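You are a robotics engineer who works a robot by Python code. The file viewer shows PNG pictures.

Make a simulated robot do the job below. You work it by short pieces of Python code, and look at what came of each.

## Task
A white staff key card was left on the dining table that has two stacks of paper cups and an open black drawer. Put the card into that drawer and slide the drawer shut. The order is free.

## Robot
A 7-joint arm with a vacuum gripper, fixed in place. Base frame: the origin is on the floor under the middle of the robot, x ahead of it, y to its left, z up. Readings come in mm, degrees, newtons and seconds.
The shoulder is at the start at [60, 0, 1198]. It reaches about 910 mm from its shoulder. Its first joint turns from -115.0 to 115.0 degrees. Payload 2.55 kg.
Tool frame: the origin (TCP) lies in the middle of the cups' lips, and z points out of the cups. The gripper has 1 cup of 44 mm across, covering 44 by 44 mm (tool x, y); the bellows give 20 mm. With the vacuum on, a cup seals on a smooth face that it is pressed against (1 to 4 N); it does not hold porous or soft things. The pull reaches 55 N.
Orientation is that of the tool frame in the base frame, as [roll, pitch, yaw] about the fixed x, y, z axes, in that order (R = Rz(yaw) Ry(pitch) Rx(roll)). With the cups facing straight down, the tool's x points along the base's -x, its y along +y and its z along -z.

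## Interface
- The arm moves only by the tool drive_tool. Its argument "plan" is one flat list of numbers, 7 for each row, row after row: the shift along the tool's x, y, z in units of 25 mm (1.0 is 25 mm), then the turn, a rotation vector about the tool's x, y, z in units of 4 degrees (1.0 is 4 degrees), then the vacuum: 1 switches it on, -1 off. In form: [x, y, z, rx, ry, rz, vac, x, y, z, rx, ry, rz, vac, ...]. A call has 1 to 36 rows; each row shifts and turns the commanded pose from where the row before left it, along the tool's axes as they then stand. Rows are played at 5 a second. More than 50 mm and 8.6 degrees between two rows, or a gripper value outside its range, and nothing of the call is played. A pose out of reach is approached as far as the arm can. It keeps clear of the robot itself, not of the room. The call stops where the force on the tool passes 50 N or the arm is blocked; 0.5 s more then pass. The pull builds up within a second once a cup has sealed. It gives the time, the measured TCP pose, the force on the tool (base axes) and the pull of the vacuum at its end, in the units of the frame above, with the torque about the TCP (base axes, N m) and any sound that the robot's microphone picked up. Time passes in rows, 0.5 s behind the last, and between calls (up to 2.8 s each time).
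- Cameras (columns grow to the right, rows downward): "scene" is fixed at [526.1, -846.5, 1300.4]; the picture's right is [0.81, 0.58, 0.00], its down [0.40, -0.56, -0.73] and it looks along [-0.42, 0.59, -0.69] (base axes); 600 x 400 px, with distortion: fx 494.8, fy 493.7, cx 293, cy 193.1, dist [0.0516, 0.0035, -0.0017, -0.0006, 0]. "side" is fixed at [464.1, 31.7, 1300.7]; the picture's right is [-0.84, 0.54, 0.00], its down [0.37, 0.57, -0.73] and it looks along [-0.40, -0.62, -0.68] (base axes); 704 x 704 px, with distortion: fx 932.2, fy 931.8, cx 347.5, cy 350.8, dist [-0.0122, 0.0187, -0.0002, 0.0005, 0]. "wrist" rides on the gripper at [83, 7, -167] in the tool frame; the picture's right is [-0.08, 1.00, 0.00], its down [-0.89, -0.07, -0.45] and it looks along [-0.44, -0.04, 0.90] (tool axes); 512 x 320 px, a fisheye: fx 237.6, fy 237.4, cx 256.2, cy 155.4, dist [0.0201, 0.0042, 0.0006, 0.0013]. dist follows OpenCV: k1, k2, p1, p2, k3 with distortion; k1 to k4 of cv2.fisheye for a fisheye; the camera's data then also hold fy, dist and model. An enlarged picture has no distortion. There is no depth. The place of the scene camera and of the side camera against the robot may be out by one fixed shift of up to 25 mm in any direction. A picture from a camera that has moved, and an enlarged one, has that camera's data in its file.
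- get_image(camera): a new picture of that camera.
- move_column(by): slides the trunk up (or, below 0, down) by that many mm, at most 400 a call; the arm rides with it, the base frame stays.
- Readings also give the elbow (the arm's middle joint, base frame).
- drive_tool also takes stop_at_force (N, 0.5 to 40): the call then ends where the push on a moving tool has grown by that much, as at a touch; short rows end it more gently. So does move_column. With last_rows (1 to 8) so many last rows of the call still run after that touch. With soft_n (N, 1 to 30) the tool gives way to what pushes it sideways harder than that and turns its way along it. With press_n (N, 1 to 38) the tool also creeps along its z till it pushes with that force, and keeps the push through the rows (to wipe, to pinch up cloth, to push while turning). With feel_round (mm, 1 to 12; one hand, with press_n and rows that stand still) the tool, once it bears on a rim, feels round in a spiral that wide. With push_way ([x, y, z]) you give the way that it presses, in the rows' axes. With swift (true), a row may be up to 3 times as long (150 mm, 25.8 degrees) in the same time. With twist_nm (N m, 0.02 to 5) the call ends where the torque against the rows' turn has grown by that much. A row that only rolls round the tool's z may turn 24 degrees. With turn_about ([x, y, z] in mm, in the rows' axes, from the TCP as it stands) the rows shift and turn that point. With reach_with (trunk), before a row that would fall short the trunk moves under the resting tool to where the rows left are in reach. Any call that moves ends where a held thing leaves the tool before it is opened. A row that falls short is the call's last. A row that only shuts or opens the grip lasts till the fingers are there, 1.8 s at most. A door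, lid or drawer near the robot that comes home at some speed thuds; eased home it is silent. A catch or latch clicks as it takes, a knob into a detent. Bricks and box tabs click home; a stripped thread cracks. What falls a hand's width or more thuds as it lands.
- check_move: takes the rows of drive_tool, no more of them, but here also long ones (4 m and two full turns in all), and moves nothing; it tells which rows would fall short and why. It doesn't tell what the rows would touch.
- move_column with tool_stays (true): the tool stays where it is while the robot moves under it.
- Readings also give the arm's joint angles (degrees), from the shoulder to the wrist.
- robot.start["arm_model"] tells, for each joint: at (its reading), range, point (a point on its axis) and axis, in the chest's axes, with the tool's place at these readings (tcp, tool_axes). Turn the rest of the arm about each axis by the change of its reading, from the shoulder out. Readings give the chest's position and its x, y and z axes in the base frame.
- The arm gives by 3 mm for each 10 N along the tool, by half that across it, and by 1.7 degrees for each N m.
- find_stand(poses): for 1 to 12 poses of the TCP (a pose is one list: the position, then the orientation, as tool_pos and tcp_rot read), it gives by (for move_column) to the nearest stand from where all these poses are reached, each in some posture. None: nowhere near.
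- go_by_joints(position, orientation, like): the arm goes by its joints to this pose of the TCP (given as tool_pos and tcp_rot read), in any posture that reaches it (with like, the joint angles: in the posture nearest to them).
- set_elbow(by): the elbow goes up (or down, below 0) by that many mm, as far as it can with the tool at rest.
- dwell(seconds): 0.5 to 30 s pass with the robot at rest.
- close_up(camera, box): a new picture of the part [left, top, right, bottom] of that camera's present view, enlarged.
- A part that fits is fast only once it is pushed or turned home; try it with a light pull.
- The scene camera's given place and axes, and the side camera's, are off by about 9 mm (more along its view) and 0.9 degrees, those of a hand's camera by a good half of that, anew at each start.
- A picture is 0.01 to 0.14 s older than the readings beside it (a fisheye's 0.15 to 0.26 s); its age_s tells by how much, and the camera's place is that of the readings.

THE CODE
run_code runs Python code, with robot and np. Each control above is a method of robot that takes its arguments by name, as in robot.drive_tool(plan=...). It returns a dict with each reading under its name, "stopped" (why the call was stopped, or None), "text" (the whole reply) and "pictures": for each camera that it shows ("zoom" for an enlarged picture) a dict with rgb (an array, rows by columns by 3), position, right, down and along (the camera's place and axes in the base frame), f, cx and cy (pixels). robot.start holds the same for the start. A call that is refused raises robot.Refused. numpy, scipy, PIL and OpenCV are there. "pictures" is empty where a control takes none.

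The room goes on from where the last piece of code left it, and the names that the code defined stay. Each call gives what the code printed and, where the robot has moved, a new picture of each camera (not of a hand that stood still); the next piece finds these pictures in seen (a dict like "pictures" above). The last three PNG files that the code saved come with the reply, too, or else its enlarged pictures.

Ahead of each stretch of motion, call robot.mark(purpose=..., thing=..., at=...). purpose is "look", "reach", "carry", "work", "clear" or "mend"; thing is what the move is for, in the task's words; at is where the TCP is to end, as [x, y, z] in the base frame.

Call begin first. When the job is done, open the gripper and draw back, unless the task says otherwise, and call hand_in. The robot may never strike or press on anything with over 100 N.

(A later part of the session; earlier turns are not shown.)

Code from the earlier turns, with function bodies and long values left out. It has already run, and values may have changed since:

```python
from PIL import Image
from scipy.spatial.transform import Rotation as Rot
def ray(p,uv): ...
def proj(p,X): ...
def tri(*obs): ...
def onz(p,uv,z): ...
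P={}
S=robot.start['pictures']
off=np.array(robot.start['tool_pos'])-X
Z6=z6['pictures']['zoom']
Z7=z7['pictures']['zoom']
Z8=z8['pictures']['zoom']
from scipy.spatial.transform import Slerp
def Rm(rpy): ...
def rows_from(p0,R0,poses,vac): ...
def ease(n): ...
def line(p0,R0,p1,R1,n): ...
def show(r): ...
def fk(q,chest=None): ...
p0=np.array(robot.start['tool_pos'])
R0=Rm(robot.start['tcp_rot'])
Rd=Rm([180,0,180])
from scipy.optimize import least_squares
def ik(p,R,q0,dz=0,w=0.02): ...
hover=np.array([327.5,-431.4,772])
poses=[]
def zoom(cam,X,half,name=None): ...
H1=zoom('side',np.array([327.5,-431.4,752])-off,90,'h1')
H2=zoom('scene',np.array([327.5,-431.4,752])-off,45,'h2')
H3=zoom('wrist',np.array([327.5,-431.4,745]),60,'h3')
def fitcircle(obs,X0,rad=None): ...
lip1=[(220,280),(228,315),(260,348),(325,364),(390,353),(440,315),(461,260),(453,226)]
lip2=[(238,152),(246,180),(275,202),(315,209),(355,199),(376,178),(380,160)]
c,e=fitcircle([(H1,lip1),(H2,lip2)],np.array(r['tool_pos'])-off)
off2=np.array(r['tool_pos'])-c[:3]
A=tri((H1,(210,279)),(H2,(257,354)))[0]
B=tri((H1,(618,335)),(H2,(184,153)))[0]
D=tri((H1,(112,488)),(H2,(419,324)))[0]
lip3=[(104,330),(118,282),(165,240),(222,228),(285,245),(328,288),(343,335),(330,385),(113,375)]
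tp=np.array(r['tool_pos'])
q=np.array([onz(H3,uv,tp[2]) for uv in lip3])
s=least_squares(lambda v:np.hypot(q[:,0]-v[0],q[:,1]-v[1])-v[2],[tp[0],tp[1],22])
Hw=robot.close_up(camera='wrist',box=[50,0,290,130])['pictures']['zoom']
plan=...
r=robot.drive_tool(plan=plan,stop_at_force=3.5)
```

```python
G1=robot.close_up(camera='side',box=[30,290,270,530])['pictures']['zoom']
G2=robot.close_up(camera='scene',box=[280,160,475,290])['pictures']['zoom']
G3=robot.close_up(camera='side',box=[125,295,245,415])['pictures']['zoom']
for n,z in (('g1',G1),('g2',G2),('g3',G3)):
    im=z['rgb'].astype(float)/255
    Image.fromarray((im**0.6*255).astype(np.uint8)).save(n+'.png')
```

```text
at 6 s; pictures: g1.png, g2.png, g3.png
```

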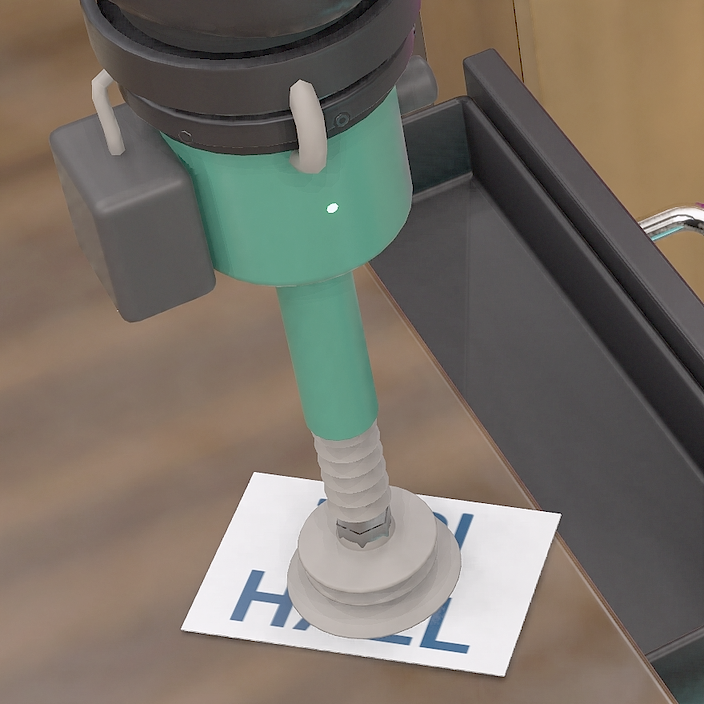

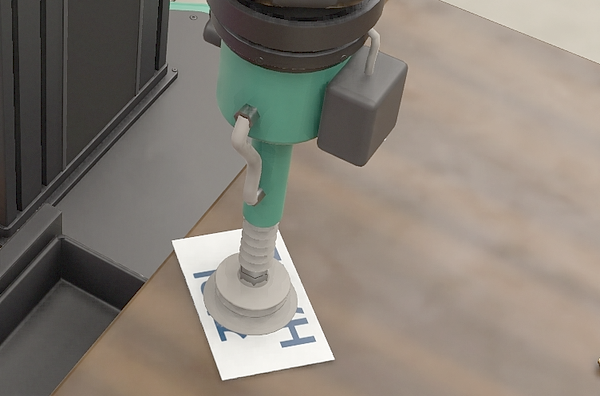

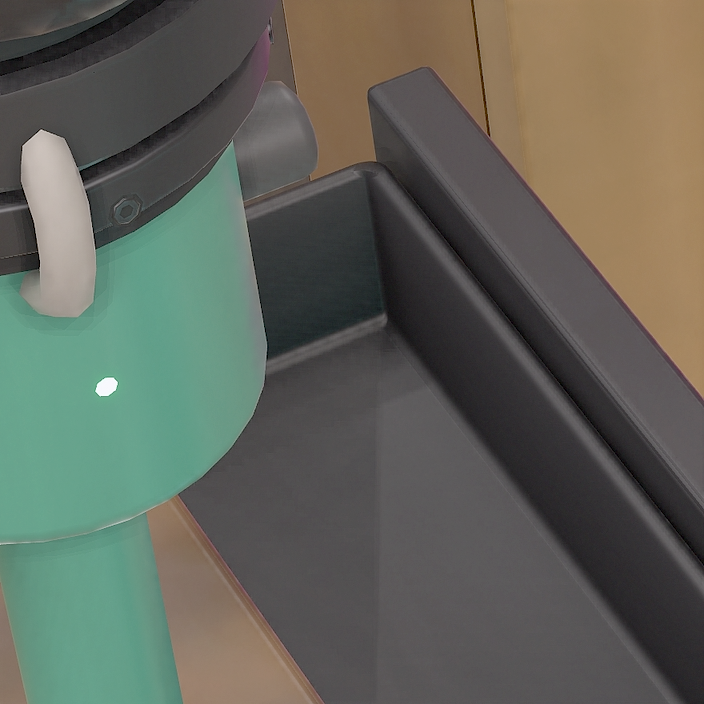

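```python
def onvert(p,uv,xy):
    o,d=ray(p,uv);t=((np.array(xy)-o[:2])@d[:2])/(d[:2]@d[:2]);return o+t*d
lip1=[(287,575),(297,610),(325,630),(365,639),(415,625),(450,595),(461,560),(450,528)]
lip2=[(203,292),(210,315),(230,330),(255,335),(282,325),(297,302)]
c,e=fitcircle([(G1,lip1),(G2,lip2)],np.array(r['tool_pos'])-off);print(c,e,np.array(r['tool_pos'])-c[:3])
off=np.array([-15.6,-8.6,-14.5])
t1=tri((G1,(52,131)),(G2,(373,108)));t2=tri((G1,(100,205)),(G2,(406,66)));print(t1[0]+off,t2[0]+off)
print('box bottom',onvert(G2,(360,166),t1[0][:2])+off,onvert(G1,(130,320),t2[0][:2])+off)
ft=tri((G3,(366,173)),(Z8,(172,222)));nt=tri((Z7,(477,385)),(G2,(61,240)))
print('inner top far',ft[0]+off,ft[1],'near',nt[0]+off,nt[1])
print('floor',onvert(G3,(386,320),ft[0][:2])+off,onvert(G2,(62,279),nt[0][:2])+off)
zt=745.5
print('edge',[onz(G1,uv,zt)+off for uv in ((368,262),(648,660))],[onz(G2,uv,zt)+off for uv in ((50,395),(148,280))])
o=tri((Z7,(584,346)),(G2,(47,203)));i=tri((Z7,(530,370)),(G2,(61,210)));print('front',o[0]+off,i[0]+off,'bottom',onvert(Z7,(586,518),o[0][:2])+off)
Wn=seen['wrist']
Gw=robot.close_up(camera='wrist',box=[170,80,330,220])['pictures']['zoom'];Image.fromarray(Gw['rgb']).save('gw.png')
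A=tri((G1,(254,473)),(G2,(222,380)))[0];B=tri((G1,(561,514)),(G2,(172,240)))[0];D=tri((G1,(181,629)),(G2,(334,359)))[0]
print('card',A+off,B+off,D+off,(B+D)/2+off,np.degrees(np.arctan2(*(B-A)[1::-1])))
```

```text
[ 342.3 -422.6  746.8   22.2] 0.8917580948449562 [-15.   -8.1 -16.4]
[ 371.6 -447.4  893.2] [ 371.4 -418.9  893.7]
box bottom [ 372.4 -447.1  860.9] [ 370.5 -418.8  860.2]
inner top far [ 205.1 -648.   675.3] [np.float64(0.4703258472320588), np.float64(0.47032584723203075)] near [ 204.6 -411.1  673.8] [np.float64(0.7073153348889201), np.float64(0.7073153348888598)]
floor [ 205.2 -648.1  641.8] [ 205.8 -410.3  640.5]
edge [array([ 280.5, -537.7,  731. ]), array([ 280.5, -368.2,  731. ])] [array([ 282.4, -530.5,  731. ]), array([ 282.3, -449.4,  731. ])]
front [ 188.2 -401.   684.1] [ 198.5 -401.5  684.6] bottom [ 187.9 -400.8  635.4]
card [ 340.2 -479.4  731.6] [ 277.9 -421.8  731.9] [ 376.  -440.2  732. ] [ 327.  -431.   731.9] 137.24819681328225
at 6 s; pictures: gw.png
```

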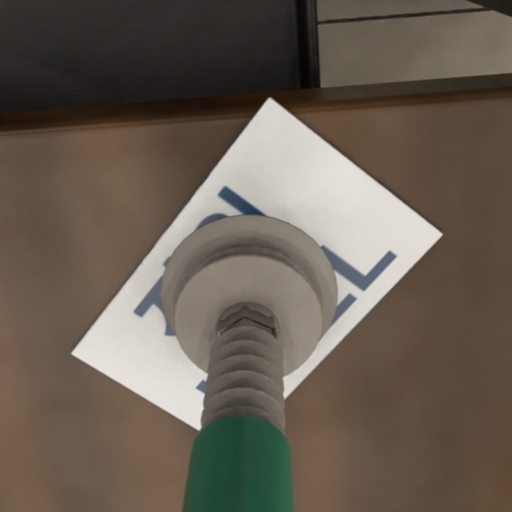

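```python
robot.mark(purpose='carry',thing='white staff key card',at=[243.5,-485,641])
p0=np.array(r['tool_pos']);R0=Rm(r['tcp_rot'])
Rp=Rot.from_euler('z',-47.25,degrees=True)*Rd
tgt=np.array([243.5,-485,745])
n=12;poses=[]
sm=lambda t:(lambda u:u*u*(3-2*u))(np.clip(t,0,1))
for i in range(1,n+1):
    t=i/n
    s=sm((t-0.12)/0.83)
    p=p0+(tgt-p0)*s
    p[2]=p0[2]+(760-p0[2])*sm(t/0.36)+(tgt[2]-760)*sm((t-0.65)/0.35)
    poses.append((p,Slerp([0,1],Rot.concatenate([R0,Rp]))(s)))
r=robot.drive_tool(plan=rows_from(p0,R0,poses,1));show(r)
H1=zoom('side',np.array(r['tool_pos'])-off+[0,0,-25],120,'h1')
H2=zoom('scene',np.array(r['tool_pos'])-off+[0,0,-25],65,'h2')
H3=zoom('wrist',np.array(r['tool_pos']),90,'h3')
```

```text
t: 8.6
tool_pos: [244.1, -484.9, 744.3]
tcp_rot: [179.7, 0.0, 132.7]
contact_force: [-0.5, -0.1, 0.8]
torque: [-0.02, -0.01, -0.02]
pull: 14.8
joint angles: [69.3, 61.3, 25.8, 54.9, 0.2, 38.0, -22.2]
elbow: [165.4, -279.4, 1245.8]
joints allow a turn about the tool's z of: [190.0, -150.0]
trunk travel left (down, up): [-750.0, 240.0]
chest position: [0.7, -0.7, 1198.6]
chest axes: [[1.0, 0.0, 0.0005], [0.0, 1.0, 0.0], [-0.0005, 0.0, 1.0]]
at 9 s; pictures: scene, wrist, side, h1.png, h2.png, h3.png
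```

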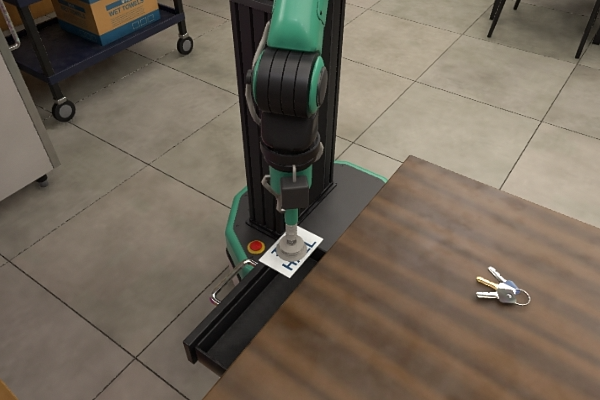

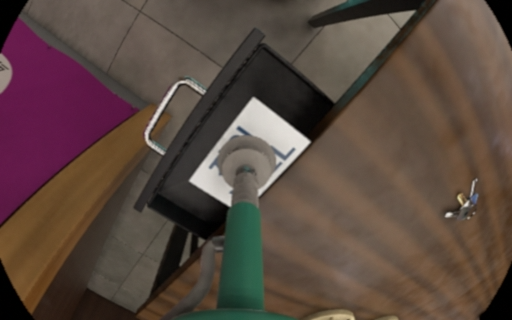

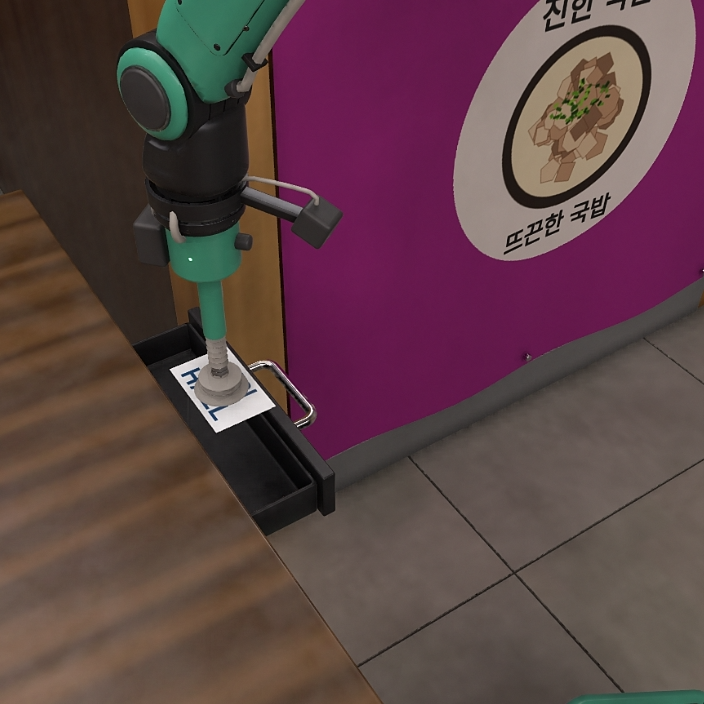

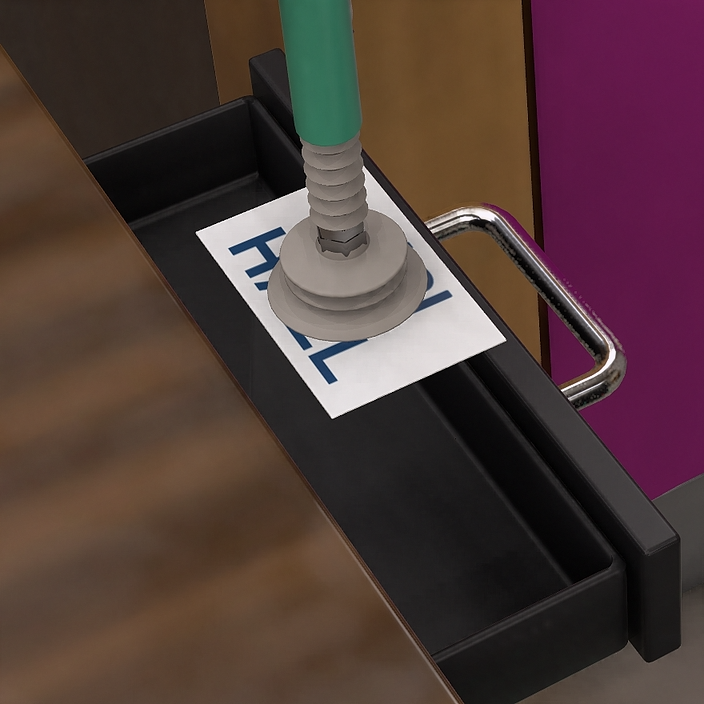

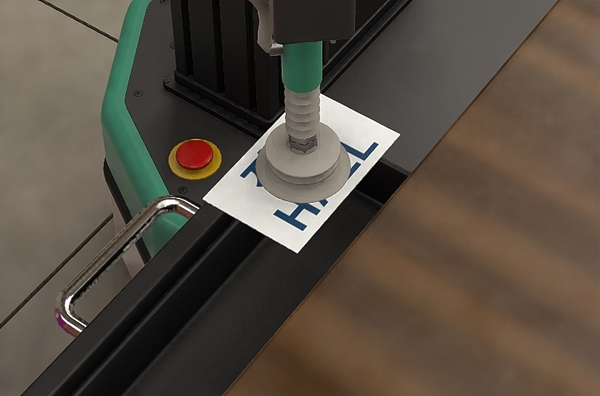

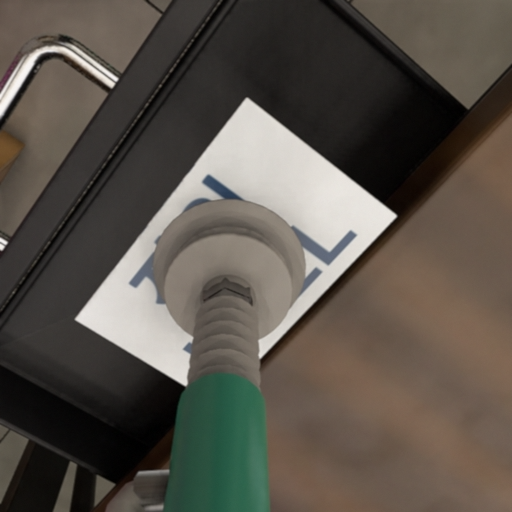

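```python
Cc=tri((H1,(331,417)),(H2,(401,134)))[0]+off;Dd=tri((H1,(195,232)),(H2,(298,253)))[0]+off
Bb=onz(H1,(506,341),Cc[2]-off[2])+off;Aa=onz(H2,(203,198),Dd[2]-off[2])+off
print(Aa,Bb,Cc,Dd)
ok=max(Cc[0],Dd[0])<275 and min(Aa[0],Bb[0])>211
print(ok)
if ok:
    robot.mark(purpose='carry',thing='white staff key card',at=[243.5,-485,641])
    p0=np.array(r['tool_pos']);R0=Rm(r['tcp_rot'])
    zs=[739,727,712,696,681,668,659]
    poses=[(np.array([243.7,-485,z]),Rp) for z in zs]
    r=robot.drive_tool(plan=rows_from(p0,R0,poses,1));show(r)
    if r['stopped'] is None and np.linalg.norm(r['contact_force'])<3 and r['pull']>10:
        r=robot.drive_tool(plan=[0,0,4/25,0,0,0,1]*7,stop_at_force=3);show(r)
    H1=zoom('side',np.array(r['tool_pos'])-off,100,'h1')
    H2=zoom('scene',np.array(r['tool_pos'])-off,55,'h2')
    H3=zoom('wrist',np.array(r['tool_pos']),90,'h3')
```

```text
[ 218.8 -527.4  745.8] [ 217.  -441.9  746.1] [ 270.7 -442.5  746.1] [ 271.1 -527.2  745.8]
True
t: 10.4
tool_pos: [242.9, -486.7, 659.6]
tcp_rot: [-179.8, 0.2, 132.8]
contact_force: [0.1, 0.0, -0.8]
torque: [-0.01, 0.01, 0.02]
pull: 14.5
joint angles: [69.2, 78.2, 22.2, 43.3, -0.3, 36.0, -21.7]
elbow: [168.6, -281.3, 1168.4]
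joints allow a turn about the tool's z of: [190.0, -150.0]
trunk travel left (down, up): [-750.0, 240.0]
chest position: [0.8, -0.9, 1198.6]
chest axes: [[1.0, 0.0, 0.0004], [0.0, 1.0, 0.0001], [-0.0004, -0.0001, 1.0]]
t: 12.2
tool_pos: [242.2, -485.2, 640.7]
tcp_rot: [-179.9, 0.2, 132.7]
contact_force: [0.2, 0.2, 0.5]
torque: [0.03, -0.01, 0.02]
pull: 14.6
joint angles: [69.3, 83.2, 20.3, 39.7, -0.3, 36.6, -21.8]
elbow: [165.0, -281.1, 1145.1]
joints allow a turn about the tool's z of: [190.0, -150.0]
trunk travel left (down, up): [-750.0, 240.0]
chest position: [0.9, -0.9, 1198.6]
chest axes: [[1.0, 0.0, 0.0004], [0.0, 1.0, 0.0002], [-0.0004, -0.0002, 1.0]]
stopped in row 7: the force on the tool changed by as much as was asked; the commanded pose now lies on the row's line, as far along as the tool got
at 12 s; pictures: scene, wrist, side, h1.png, h2.png, h3.png
```

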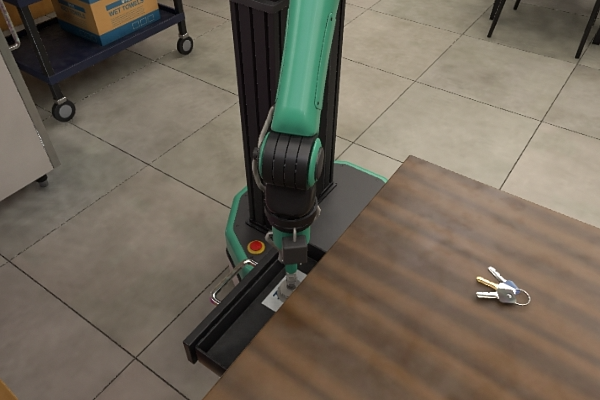

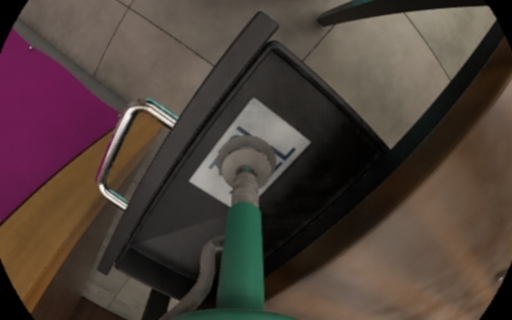

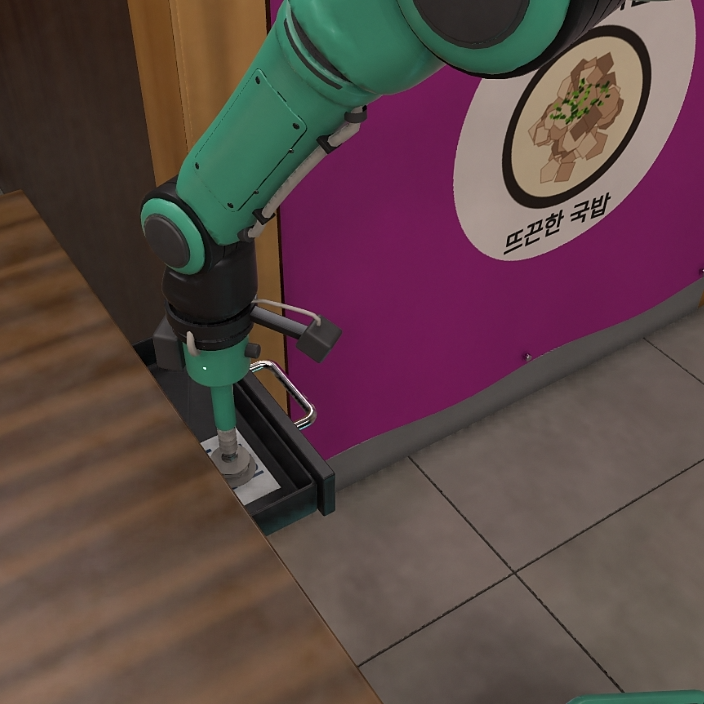

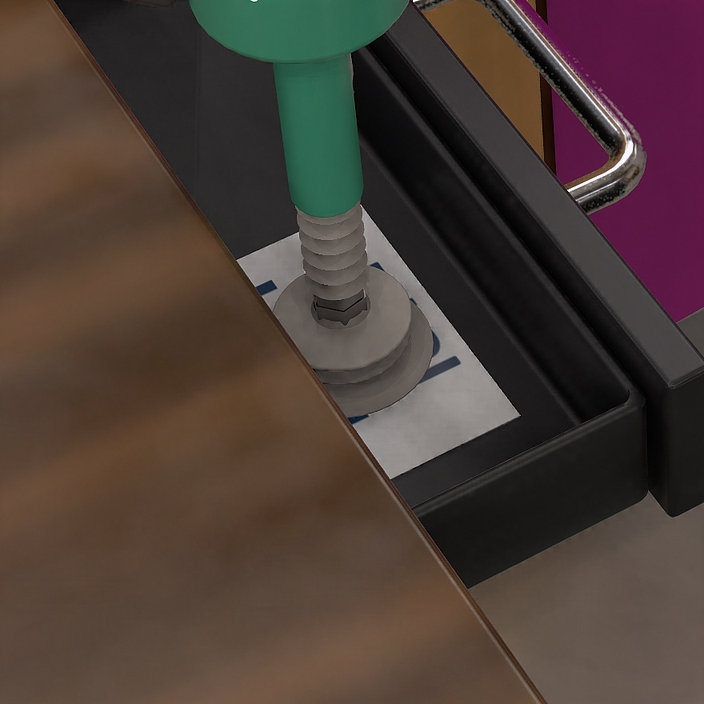

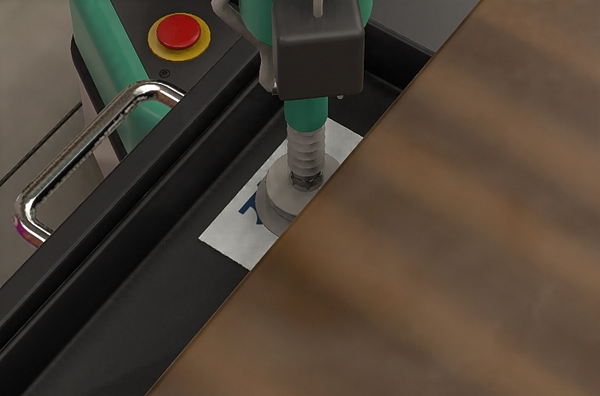

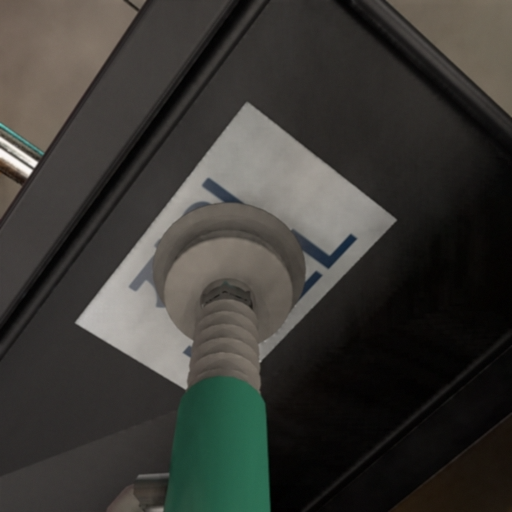

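```python
Q1=robot.close_up(camera='wrist',box=[250,60,450,300])['pictures']['zoom']
Image.fromarray(((Q1['rgb']/255.)**0.55*255).astype(np.uint8)).save('q1.png')
Image.fromarray(((Z6['rgb']/255.)**0.55*255).astype(np.uint8)).resize((1024,1024)).save('q2.png')
print(Q1['position'])
```

```text
[ 189.8 -420.1  806.3]
at 12 s; pictures: q1.png, q2.png
```

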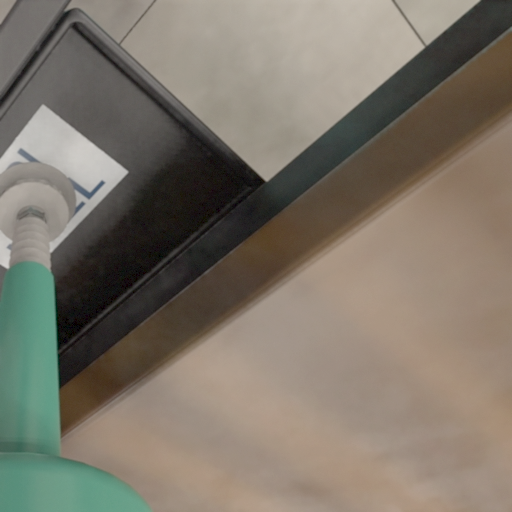

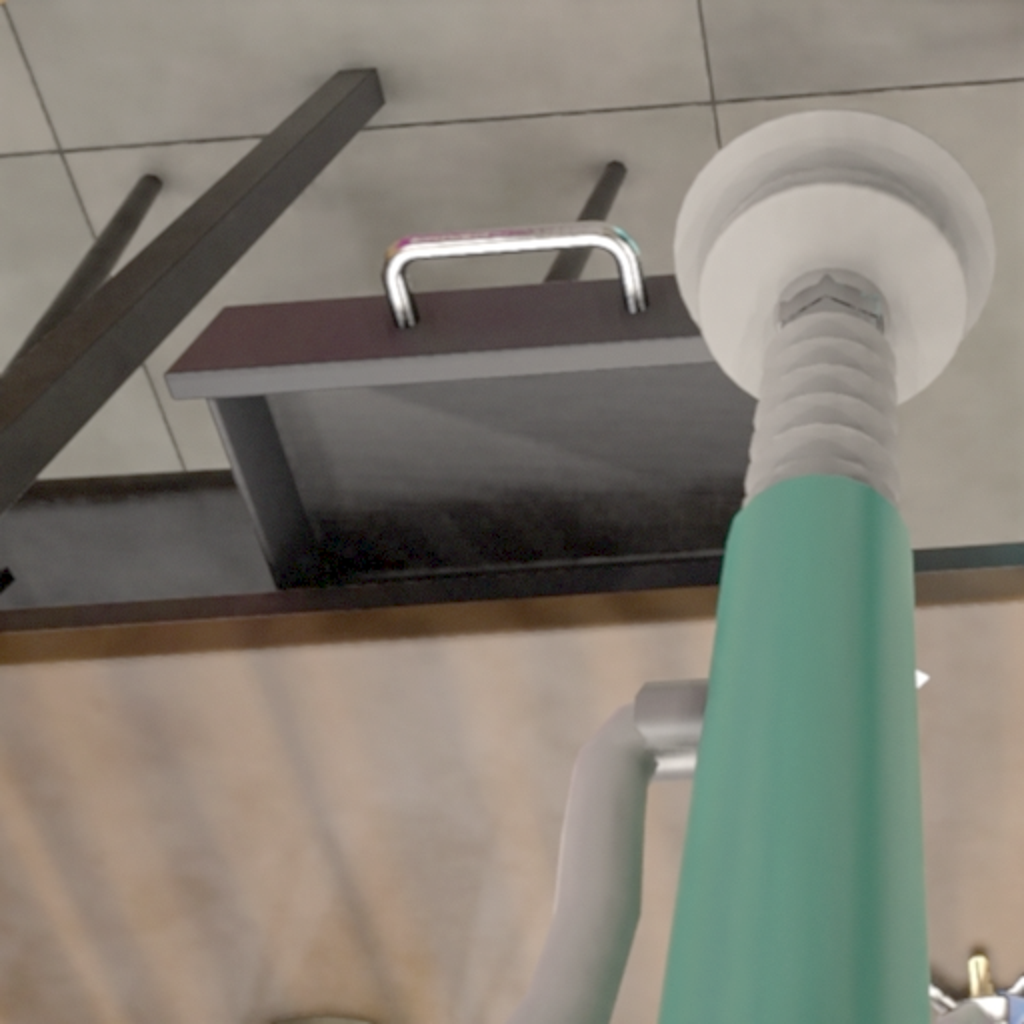

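```python
obs=[(Hw,(455,350),P['B']+off),(Hw,(379,450),P['A']+off),(Hw,(478,178),(188.2,-401,684.3)),(Hw,(64,215),(187.9,-657.5,684.3)),
(Z6,(83,187.5),(187.9,-657.5,684.3)),(Z6,(112.5,154),(187.9,-657.5,635.4)),(Z6,(464.5,338.5),P['C']+off),
(Gw,(269,97),(277.9,-421.8,731.9)),(Gw,(71,353),(340.2,-479.4,731.6)),(Gw,(443,235),(313.7,-382.6,732)),
(Q1,(76,21),(204.6,-411.1,674)),(Q1,(43,104),(215.1,-442.2,641.5)),(Q1,(129,173),(268.8,-442.8,641.5))]
def corr(p,v):
    M=np.array([p['right'],p['down'],p['along']]).T
    q=dict(p);q['position']=np.array(p['position'])+M@v[:3]
    M2=M@Rot.from_rotvec(np.radians(v[3:6])).as_matrix()
    q['right'],q['down'],q['along']=M2.T
    return q
def f(v):
    res=[]
    for p,uv,X in obs:
        o,d=ray(corr(p,v),uv);w=np.array(X)-o;res+=list(w-d*(w@d))
    return np.r_[res,v[:3]/6,v[3:]/0.6]
s=least_squares(f,np.zeros(6));wc=s.x;print(wc,np.abs(s.fun[:-6]).max())
def xzline(ob):
    A=[];b=[]
    for p,uv in ob:
        o,d=ray(corr(p,wc),uv);n=np.array([d[2],-d[0]]);n/=np.linalg.norm(n);A.append(n);b.append(n@o[[0,2]])
    return np.linalg.lstsq(np.array(A),np.array(b),rcond=None)[0]
def onx(p,uv,x):
    o,d=ray(corr(p,wc),uv);return o+d*(x-o[0])/d[0]
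print('top edge',xzline([(Q1,(300,266)),(Q1,(500,122)),(Z6,(175,323)),(Z6,(485,302))]))
print('lower edge',xzline([(Q1,(300,196)),(Q1,(500,36)),(Z6,(175,305.5)),(Z6,(485,285))]), onx(Q1,(300,196),281.5),onx(Z6,(175,305.5),281.5))
print('apron lower',xzline([(Q1,(266,181)),(Q1,(480,0)),(Z6,(100,298.5)),(Z6,(485,272.5))]))
for z in (680,685,690): print(z,onz(corr(Q1,wc),(266,181),z),onz(corr(Z6,wc),(100,298.5),z),onz(corr(Q1,wc),(150,273),z),onz(corr(Z6,wc),(250,283.5),z))
print('handle',onx(Z6,(202,161),188),onx(Z6,(318,154),188))
print('chair seat edge',[onz(corr(Z6,wc),(60,237),z) for z in (430,450,470)])
```

```text
[ 5.7 -3.6  7.3  0.2  0.4 -0.1] 2.0083896600259905
top edge [300.6 710.3]
lower edge [340.5 646.2] [ 281.5 -406.9  707.6] [ 281.5 -602.6  712.9]
apron lower [160.1 839.3]
680 [ 292.6 -408.1  680. ] [ 298.5 -682.4  680. ] [ 290.1 -465.3  680. ] [ 292.6 -555.3  680. ]
685 [ 288.4 -408.5  685. ] [ 294.2 -678.6  685. ] [ 286.1 -463.3  685. ] [ 288.3 -553.1  685. ]
690 [ 284.3 -408.8  690. ] [ 289.8 -674.9  690. ] [ 282.  -461.2  690. ] [ 284.1 -550.8  690. ]
handle [ 188.  -577.7  656.2] [ 188.  -485.9  657.6]
chair seat edge [array([ 411.4, -889.4,  430. ]), array([ 397.3, -873.8,  450. ]), array([ 383.1, -858.1,  470. ])]
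at 12 s; pictures: none, as the robot has not moved
```

```python
p0=np.array(r['tool_pos']);R0=Rm(r['tcp_rot'])
for tilt in (35,40,45):
    Q=Rot.from_euler('y',-tilt,degrees=True)*Rp
    path=[([242,-485,705],Rp),([165,-445,712],Rot.from_euler('y',-tilt*0.7,degrees=True)*Rp),([152,-440,641],Q),([295,-440,641],Q)]
    print(tilt,robot.check_move(plan=rows_from(p0,R0,path,-1))['text'])
robot.mark(purpose='clear',thing='white staff key card',at=[241,-485,703])
poses=[(p0,R0)]*3+[(np.array([p0[0]+(241-p0[0])*(z-641)/62,-485.2,z]),R0) for z in (644,653,668,685,698,703)]
r=robot.drive_tool(plan=rows_from(p0,R0,poses,-1));show(r)
H1=zoom('side',np.array([243,-485,670])-off,110,'h1')
```

```text
35 every row is in reach
40 every row is in reach
45 every row is in reach
t: 15.3
tool_pos: [241.6, -486.4, 704.0]
tcp_rot: [-179.8, -0.2, 132.7]
contact_force: [-0.1, 0.1, -0.1]
torque: [0.0, 0.01, 0.0]
pull: 0.0
joint angles: [69.3, 69.0, 24.5, 49.8, -0.4, 36.7, -21.7]
elbow: [164.4, -280.1, 1209.6]
joints allow a turn about the tool's z of: [190.0, -150.0]
trunk travel left (down, up): [-750.0, 240.0]
chest position: [0.6, -1.4, 1198.3]
chest axes: [[1.0, 0.0, -0.0001], [0.0, 1.0, 0.0011], [0.0001, -0.0011, 1.0]]
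at 15 s; pictures: scene, wrist, side, h1.png
```

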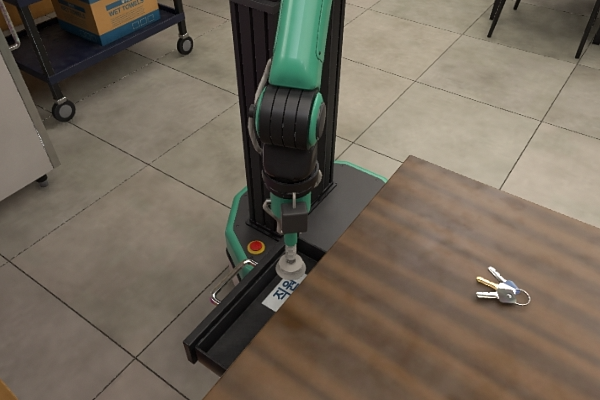

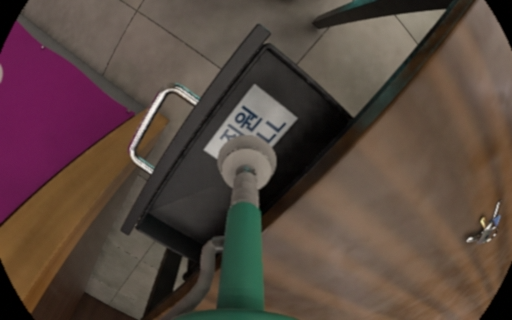

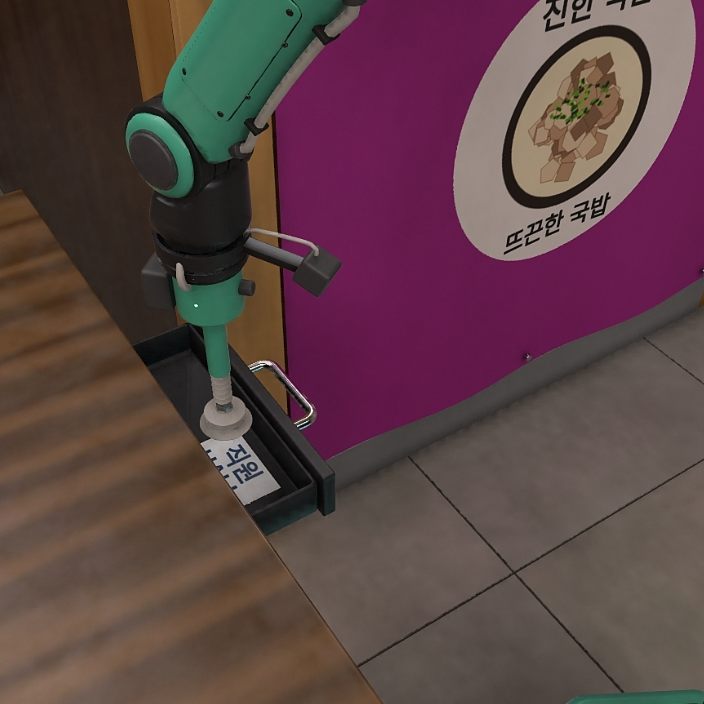

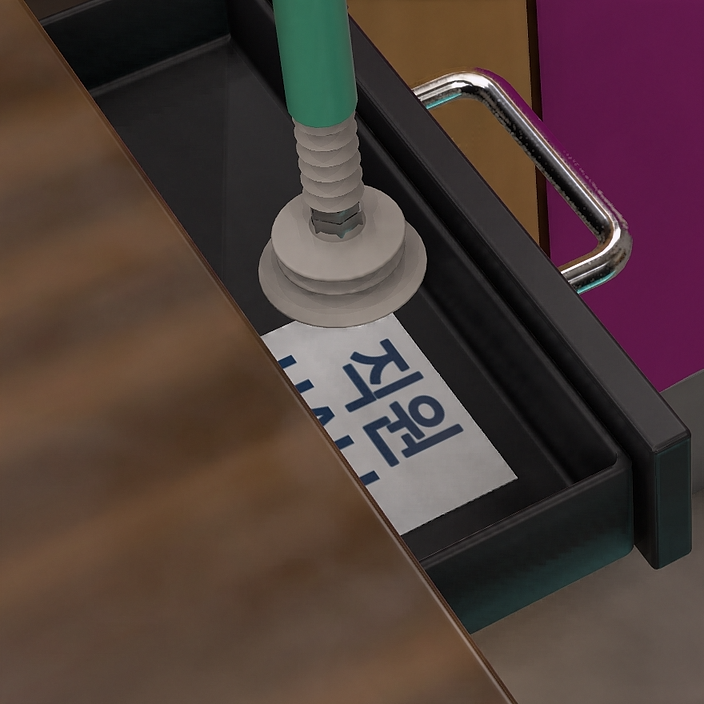

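```python
from scipy.interpolate import CubicSpline
p0=np.array(r['tool_pos']);R0=Rm(r['tcp_rot'])
Q=Rot.from_euler('y',-40,degrees=True)*Rp
way=np.array([p0,[205,-467,715],[166,-448,711],[146,-440,680],[156,-440,642]])
u=np.r_[0,np.cumsum(np.linalg.norm(np.diff(way,axis=0),axis=1))];u/=u[-1]
cs=CubicSpline(u,way,bc_type='natural')
sl=Slerp([0,1],Rot.concatenate([R0,Q]))
poses=[(cs(s),sl(min(1,s))) for s in ease(13)]
def clear(p,R):
    a=np.linspace(0,2*np.pi,36);ring=p+R.apply(np.c_[22*np.cos(a),22*np.sin(a),0*a])
    lo_,hi_=np.array([188,-657,635]),np.array([199,-401,684.5])
    return np.linalg.norm(np.maximum(0,np.maximum(lo_-ring,ring-hi_)),axis=1).min()
cl=[round(clear(cs(s),sl(s))) for s in np.linspace(0,1,25)];print(cl)
plan=rows_from(p0,R0,poses,-1)
ck=robot.check_move(plan=plan);print(ck['text'])
if min(cl)>=12 and 'every row is in reach' in ck['text']:
    robot.mark(purpose='reach',thing='black drawer',at=[156,-440,642])
    r=robot.drive_tool(plan=plan);show(r)
    H1=zoom('side',np.array([190,-450,665])-off,110,'h1')
    H2=zoom('scene',np.array([190,-450,665])-off,55,'h2')
```

```text
[28, 26, 24, 24, 25, 26, 27, 28, 30, 31, 32, 33, 33, 32, 31, 28, 26, 25, 24, 24, 23, 22, 20, 18, 15]
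every row is in reach
t: 18.5
tool_pos: [156.3, -439.1, 641.5]
tcp_rot: [148.2, 25.9, 125.3]
contact_force: [0.7, 0.5, 0.8]
torque: [0.0, 0.0, 0.0]
pull: 0.0
joint angles: [100.1, 80.2, 37.1, 37.3, 55.6, 50.1, -99.3]
elbow: [9.0, -272.9, 1120.8]
joints allow a turn about the tool's z of: [280.0, -80.0]
trunk travel left (down, up): [-750.0, 240.0]
chest position: [-0.3, -0.6, 1198.2]
chest axes: [[1.0, 0.0, 0.001], [0.0, 1.0, 0.001], [-0.001, -0.001, 1.0]]
at 19 s; pictures: scene, wrist, side, h1.png, h2.png
```

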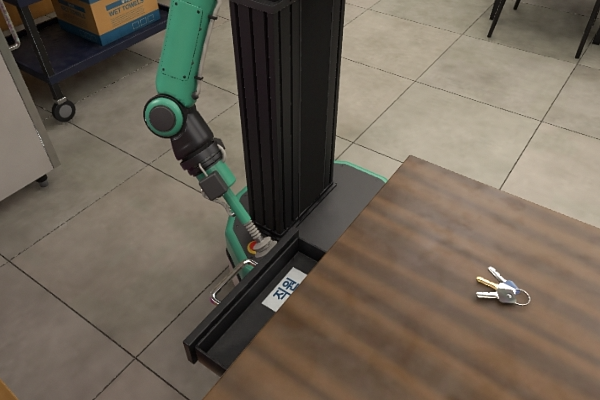

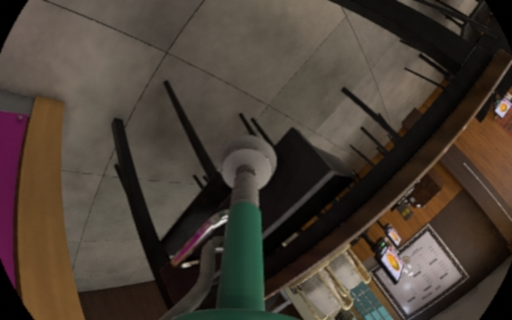

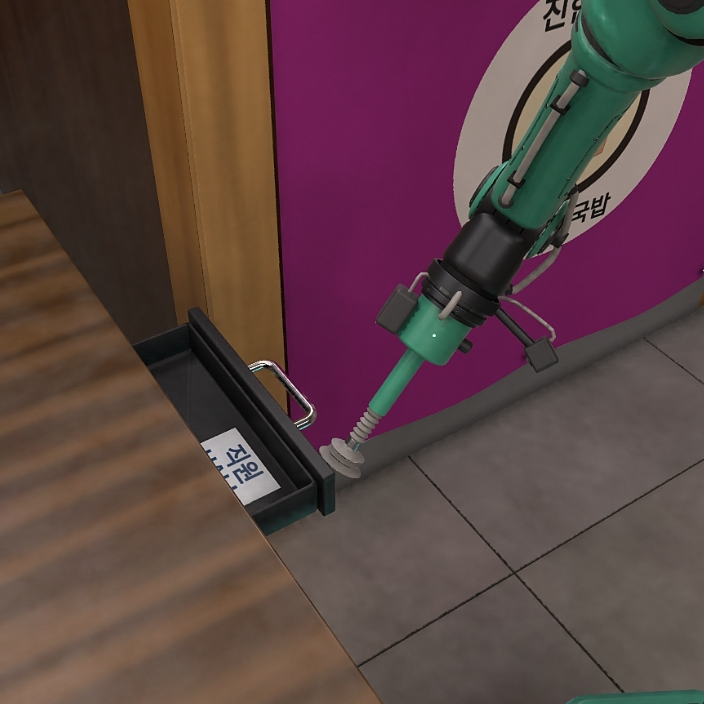

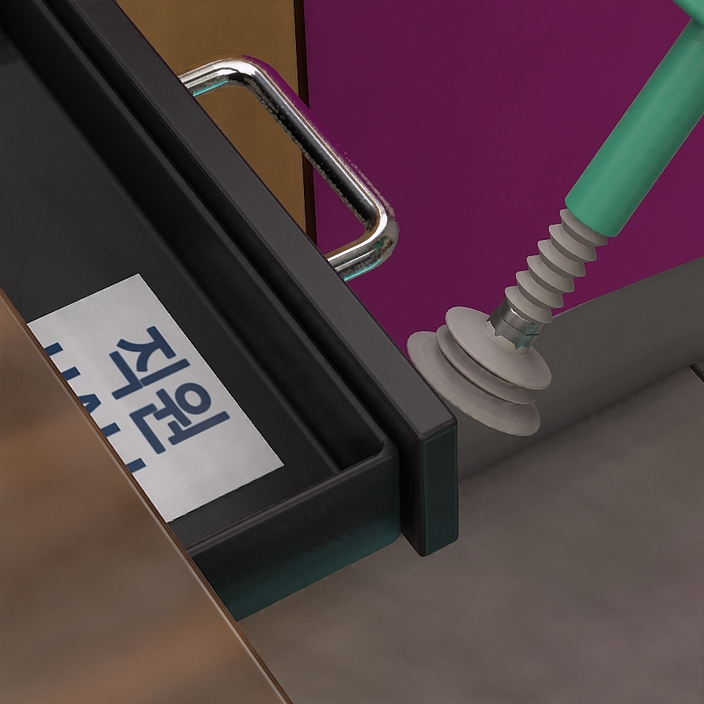

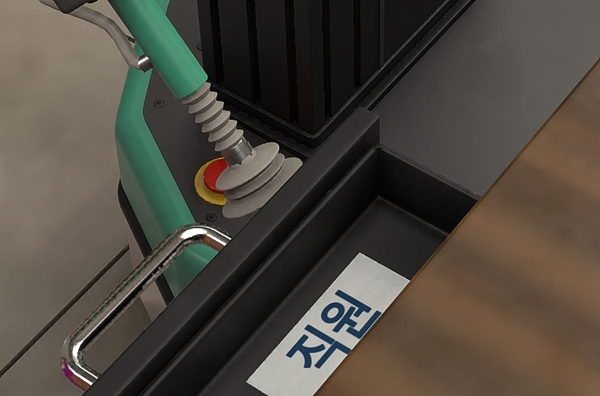

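```python
Q2=robot.close_up(camera='wrist',box=[220,90,420,290])['pictures']['zoom']
Image.fromarray(((Q2['rgb']/255.)**0.55*255).astype(np.uint8)).save('q2.png')
robot.mark(purpose='work',thing='black drawer',at=[275,-440,642])
p0=np.array(r['tool_pos']);R0=Rm(r['tcp_rot'])
poses=[(p0+[5*i,0,0],R0) for i in range(1,30)]
r=robot.drive_tool(plan=rows_from(p0,R0,poses,-1),stop_at_force=14);show(r)
H1=zoom('side',np.array([260,-480,680])-off,130,'h1')
Q3=robot.close_up(camera='wrist',box=[130,50,390,310])['pictures']['zoom']
Image.fromarray(((Q3['rgb']/255.)**0.55*255).astype(np.uint8)).save('q3.png')
```

```text
t: 25.0
tool_pos: [288.6, -439.2, 640.9]
tcp_rot: [148.2, 26.0, 125.3]
contact_force: [-7.4, -0.3, 0.5]
torque: [0.02, -0.15, -0.03]
pull: 0.0
joint angles: [83.1, 79.5, 39.1, 36.1, 68.2, 43.7, -94.9]
elbow: [92.5, -274.1, 1120.3]
joints allow a turn about the tool's z of: [270.0, -90.0]
trunk travel left (down, up): [-750.0, 240.0]
chest position: [-0.3, -0.5, 1198.2]
chest axes: [[1.0, 0.0003, 0.001], [-0.0003, 1.0, 0.0009], [-0.001, -0.0009, 1.0]]
heard: thud
stopped in row 29: the force on the tool changed by as much as was asked; the commanded pose now lies on the row's line, as far along as the tool got
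at 25 s; pictures: scene, wrist, side, q2.png, h1.png, q3.png
```

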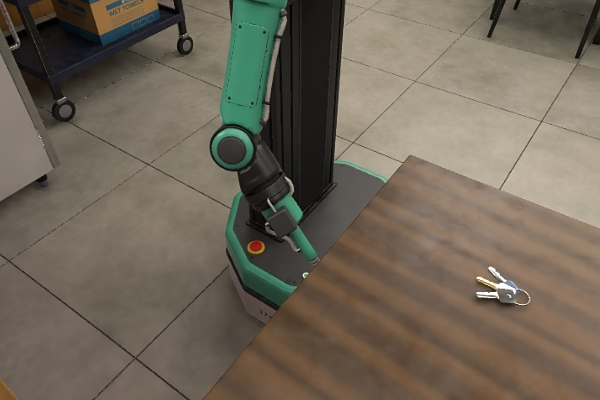

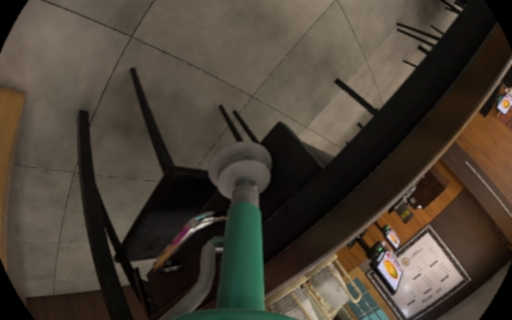

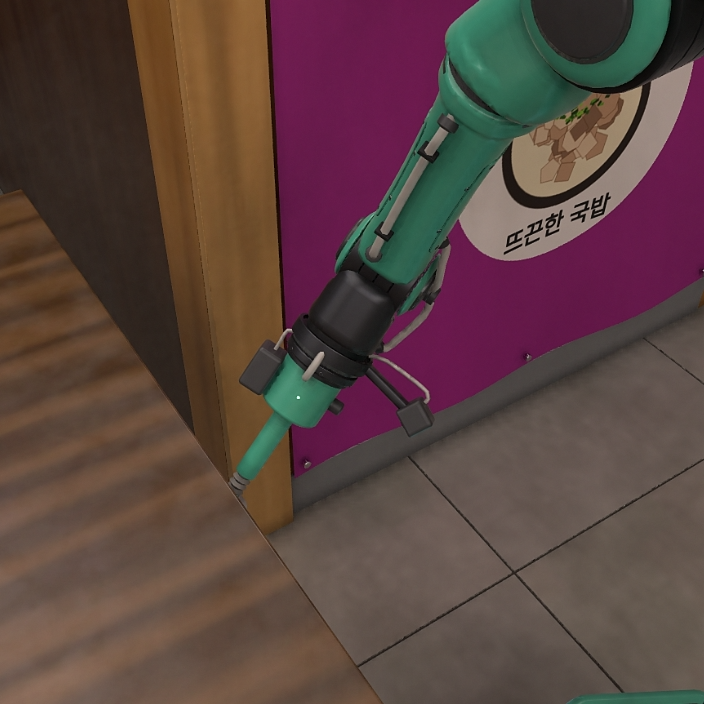

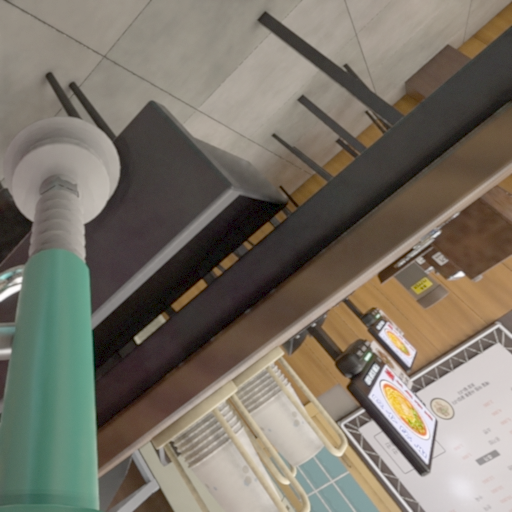

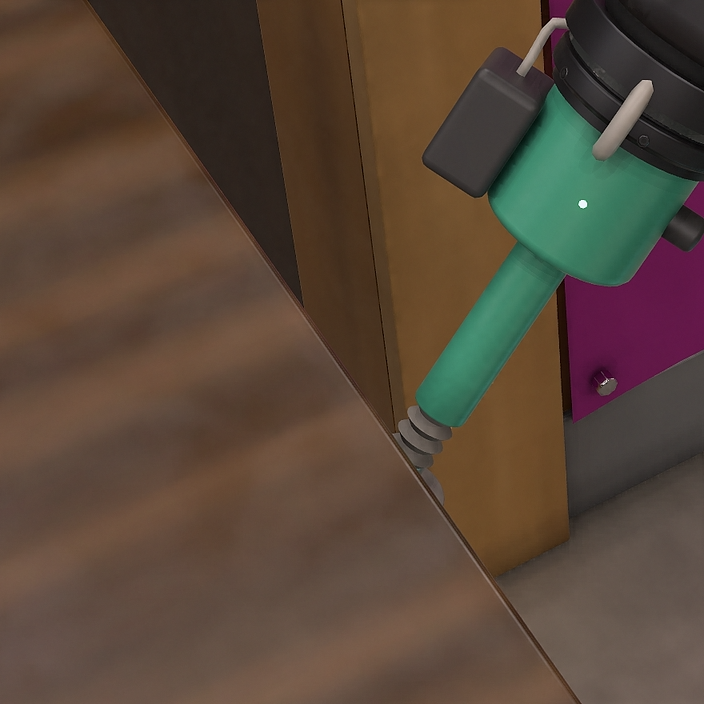

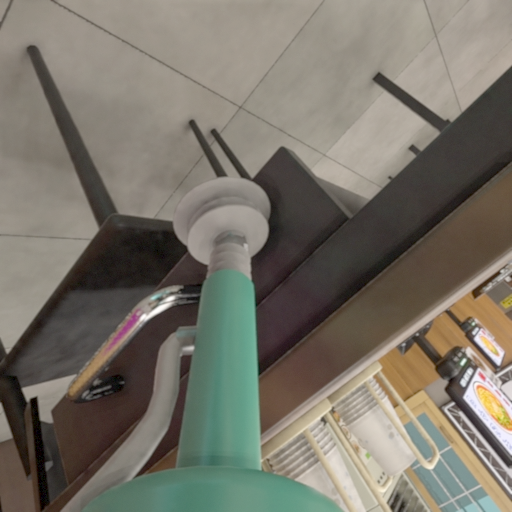

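```python
def ony(p,uv,y):
    o,d=ray(corr(p,wc),uv);return o+d*(y-o[1])/d[1]
print('front lower corner before',onz(corr(Q2,wc),(152,100),635.4),'now',onz(corr(Q3,wc),(281,146),635.4))
print('apron lower edge',xzline([(Q1,(266,181)),(Q2,(330,179)),(Q2,(470,59)),(Q3,(450,122))]))
Q4=robot.close_up(camera='wrist',box=[260,110,360,210])['pictures']['zoom']
Image.fromarray((np.clip(Q4['rgb']/255.*2,0,1)**0.6*255).astype(np.uint8)).save('q4.png')
```

```text
front lower corner before [ 180.3 -400.3  635.4] now [ 291.8 -400.3  635.4]
apron lower edge [289.8 683.6]
at 25 s; pictures: q4.png
```

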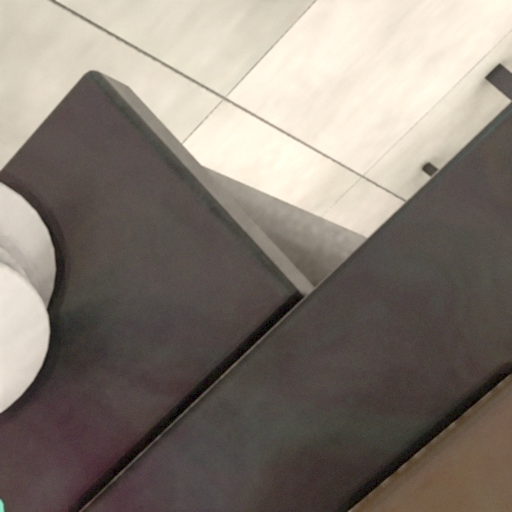

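```python
p0=np.array(r['tool_pos']);R0=Rm(r['tcp_rot'])
tgt=np.array([170,-439,720])
robot.mark(purpose='clear',thing='black drawer',at=tgt.tolist())
poses=[]
for s in ease(8):
    p=p0+(tgt-p0)*s;p[2]=p0[2]+(tgt[2]-p0[2])*s**1.5
    poses.append((p,R0))
r=robot.drive_tool(plan=rows_from(p0,R0,poses,-1));show(r)
Q5=robot.close_up(camera='wrist',box=[130,50,390,310])['pictures']['zoom']
Image.fromarray(((Q5['rgb']/255.)**0.55*255).astype(np.uint8)).save('q5.png')
c=proj(corr(robot.get_image(camera='wrist')['pictures']['wrist'],wc),[295,-401,670])
Q6=robot.close_up(camera='wrist',box=[int(c[0]-45),int(c[1]-45),int(c[0]+45),int(c[1]+45)])['pictures']['zoom']
Image.fromarray((np.clip(Q6['rgb']/255.*2,0,1)**0.6*255).astype(np.uint8)).save('q6.png')
```

```text
t: 27.2
tool_pos: [172.3, -438.5, 720.1]
tcp_rot: [148.2, 25.9, 125.3]
contact_force: [0.0, -0.2, -0.2]
torque: [-0.02, -0.03, 0.02]
pull: 0.0
joint angles: [98.1, 59.7, 45.8, 49.4, 57.4, 49.2, -99.1]
elbow: [24.4, -275.7, 1201.4]
joints allow a turn about the tool's z of: [280.0, -80.0]
trunk travel left (down, up): [-750.0, 240.0]
chest position: [-0.3, -0.6, 1198.2]
chest axes: [[1.0, 0.0, 0.0009], [0.0, 1.0, 0.001], [-0.0009, -0.001, 1.0]]
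at 27 s; pictures: scene, wrist, side, q5.png, q6.png
```

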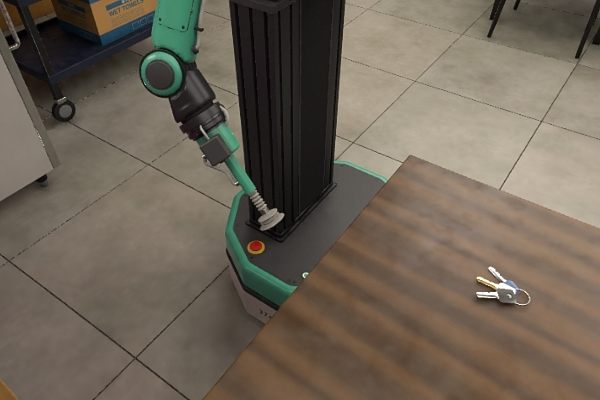

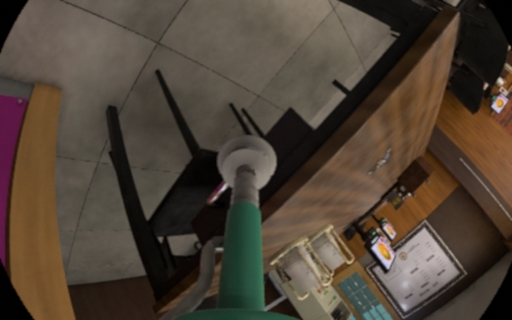

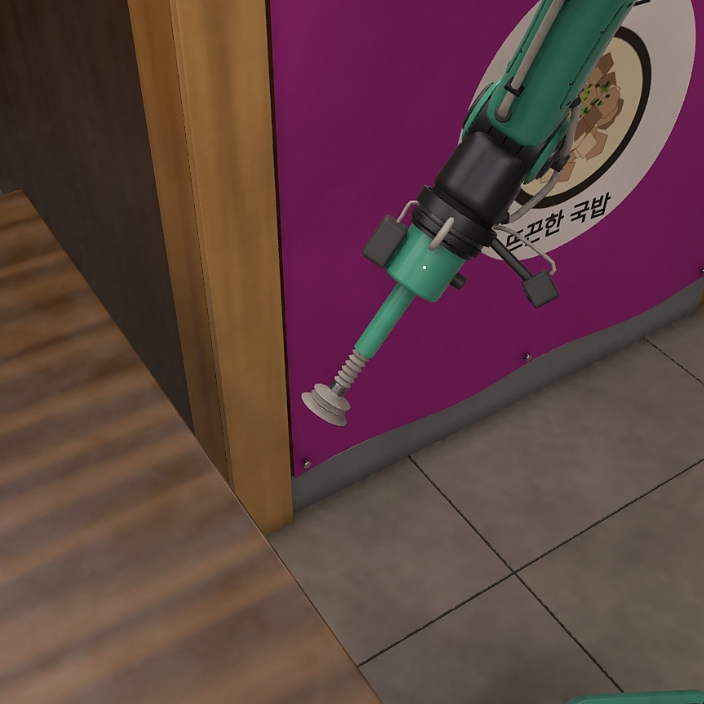

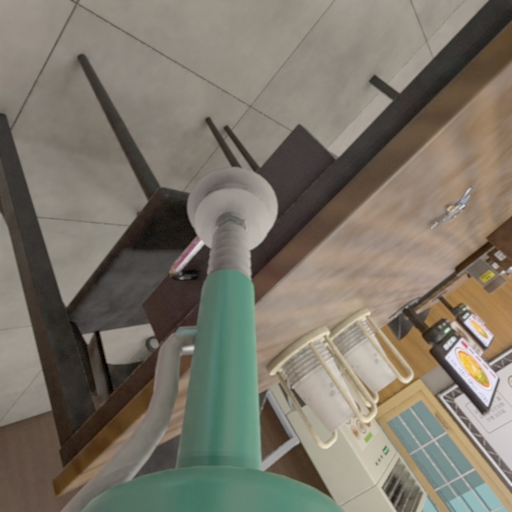

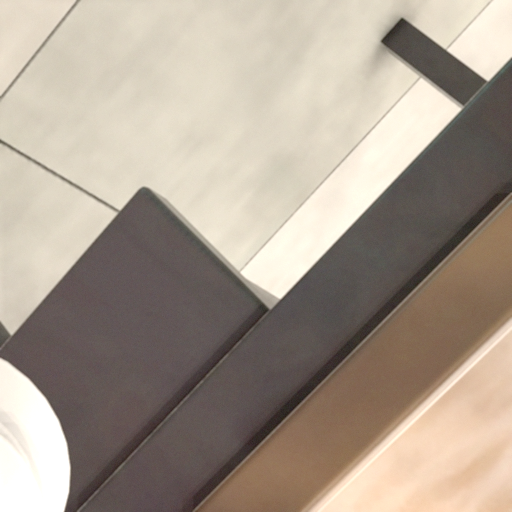

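Request:
hand_in()

```text
Handed in.
```

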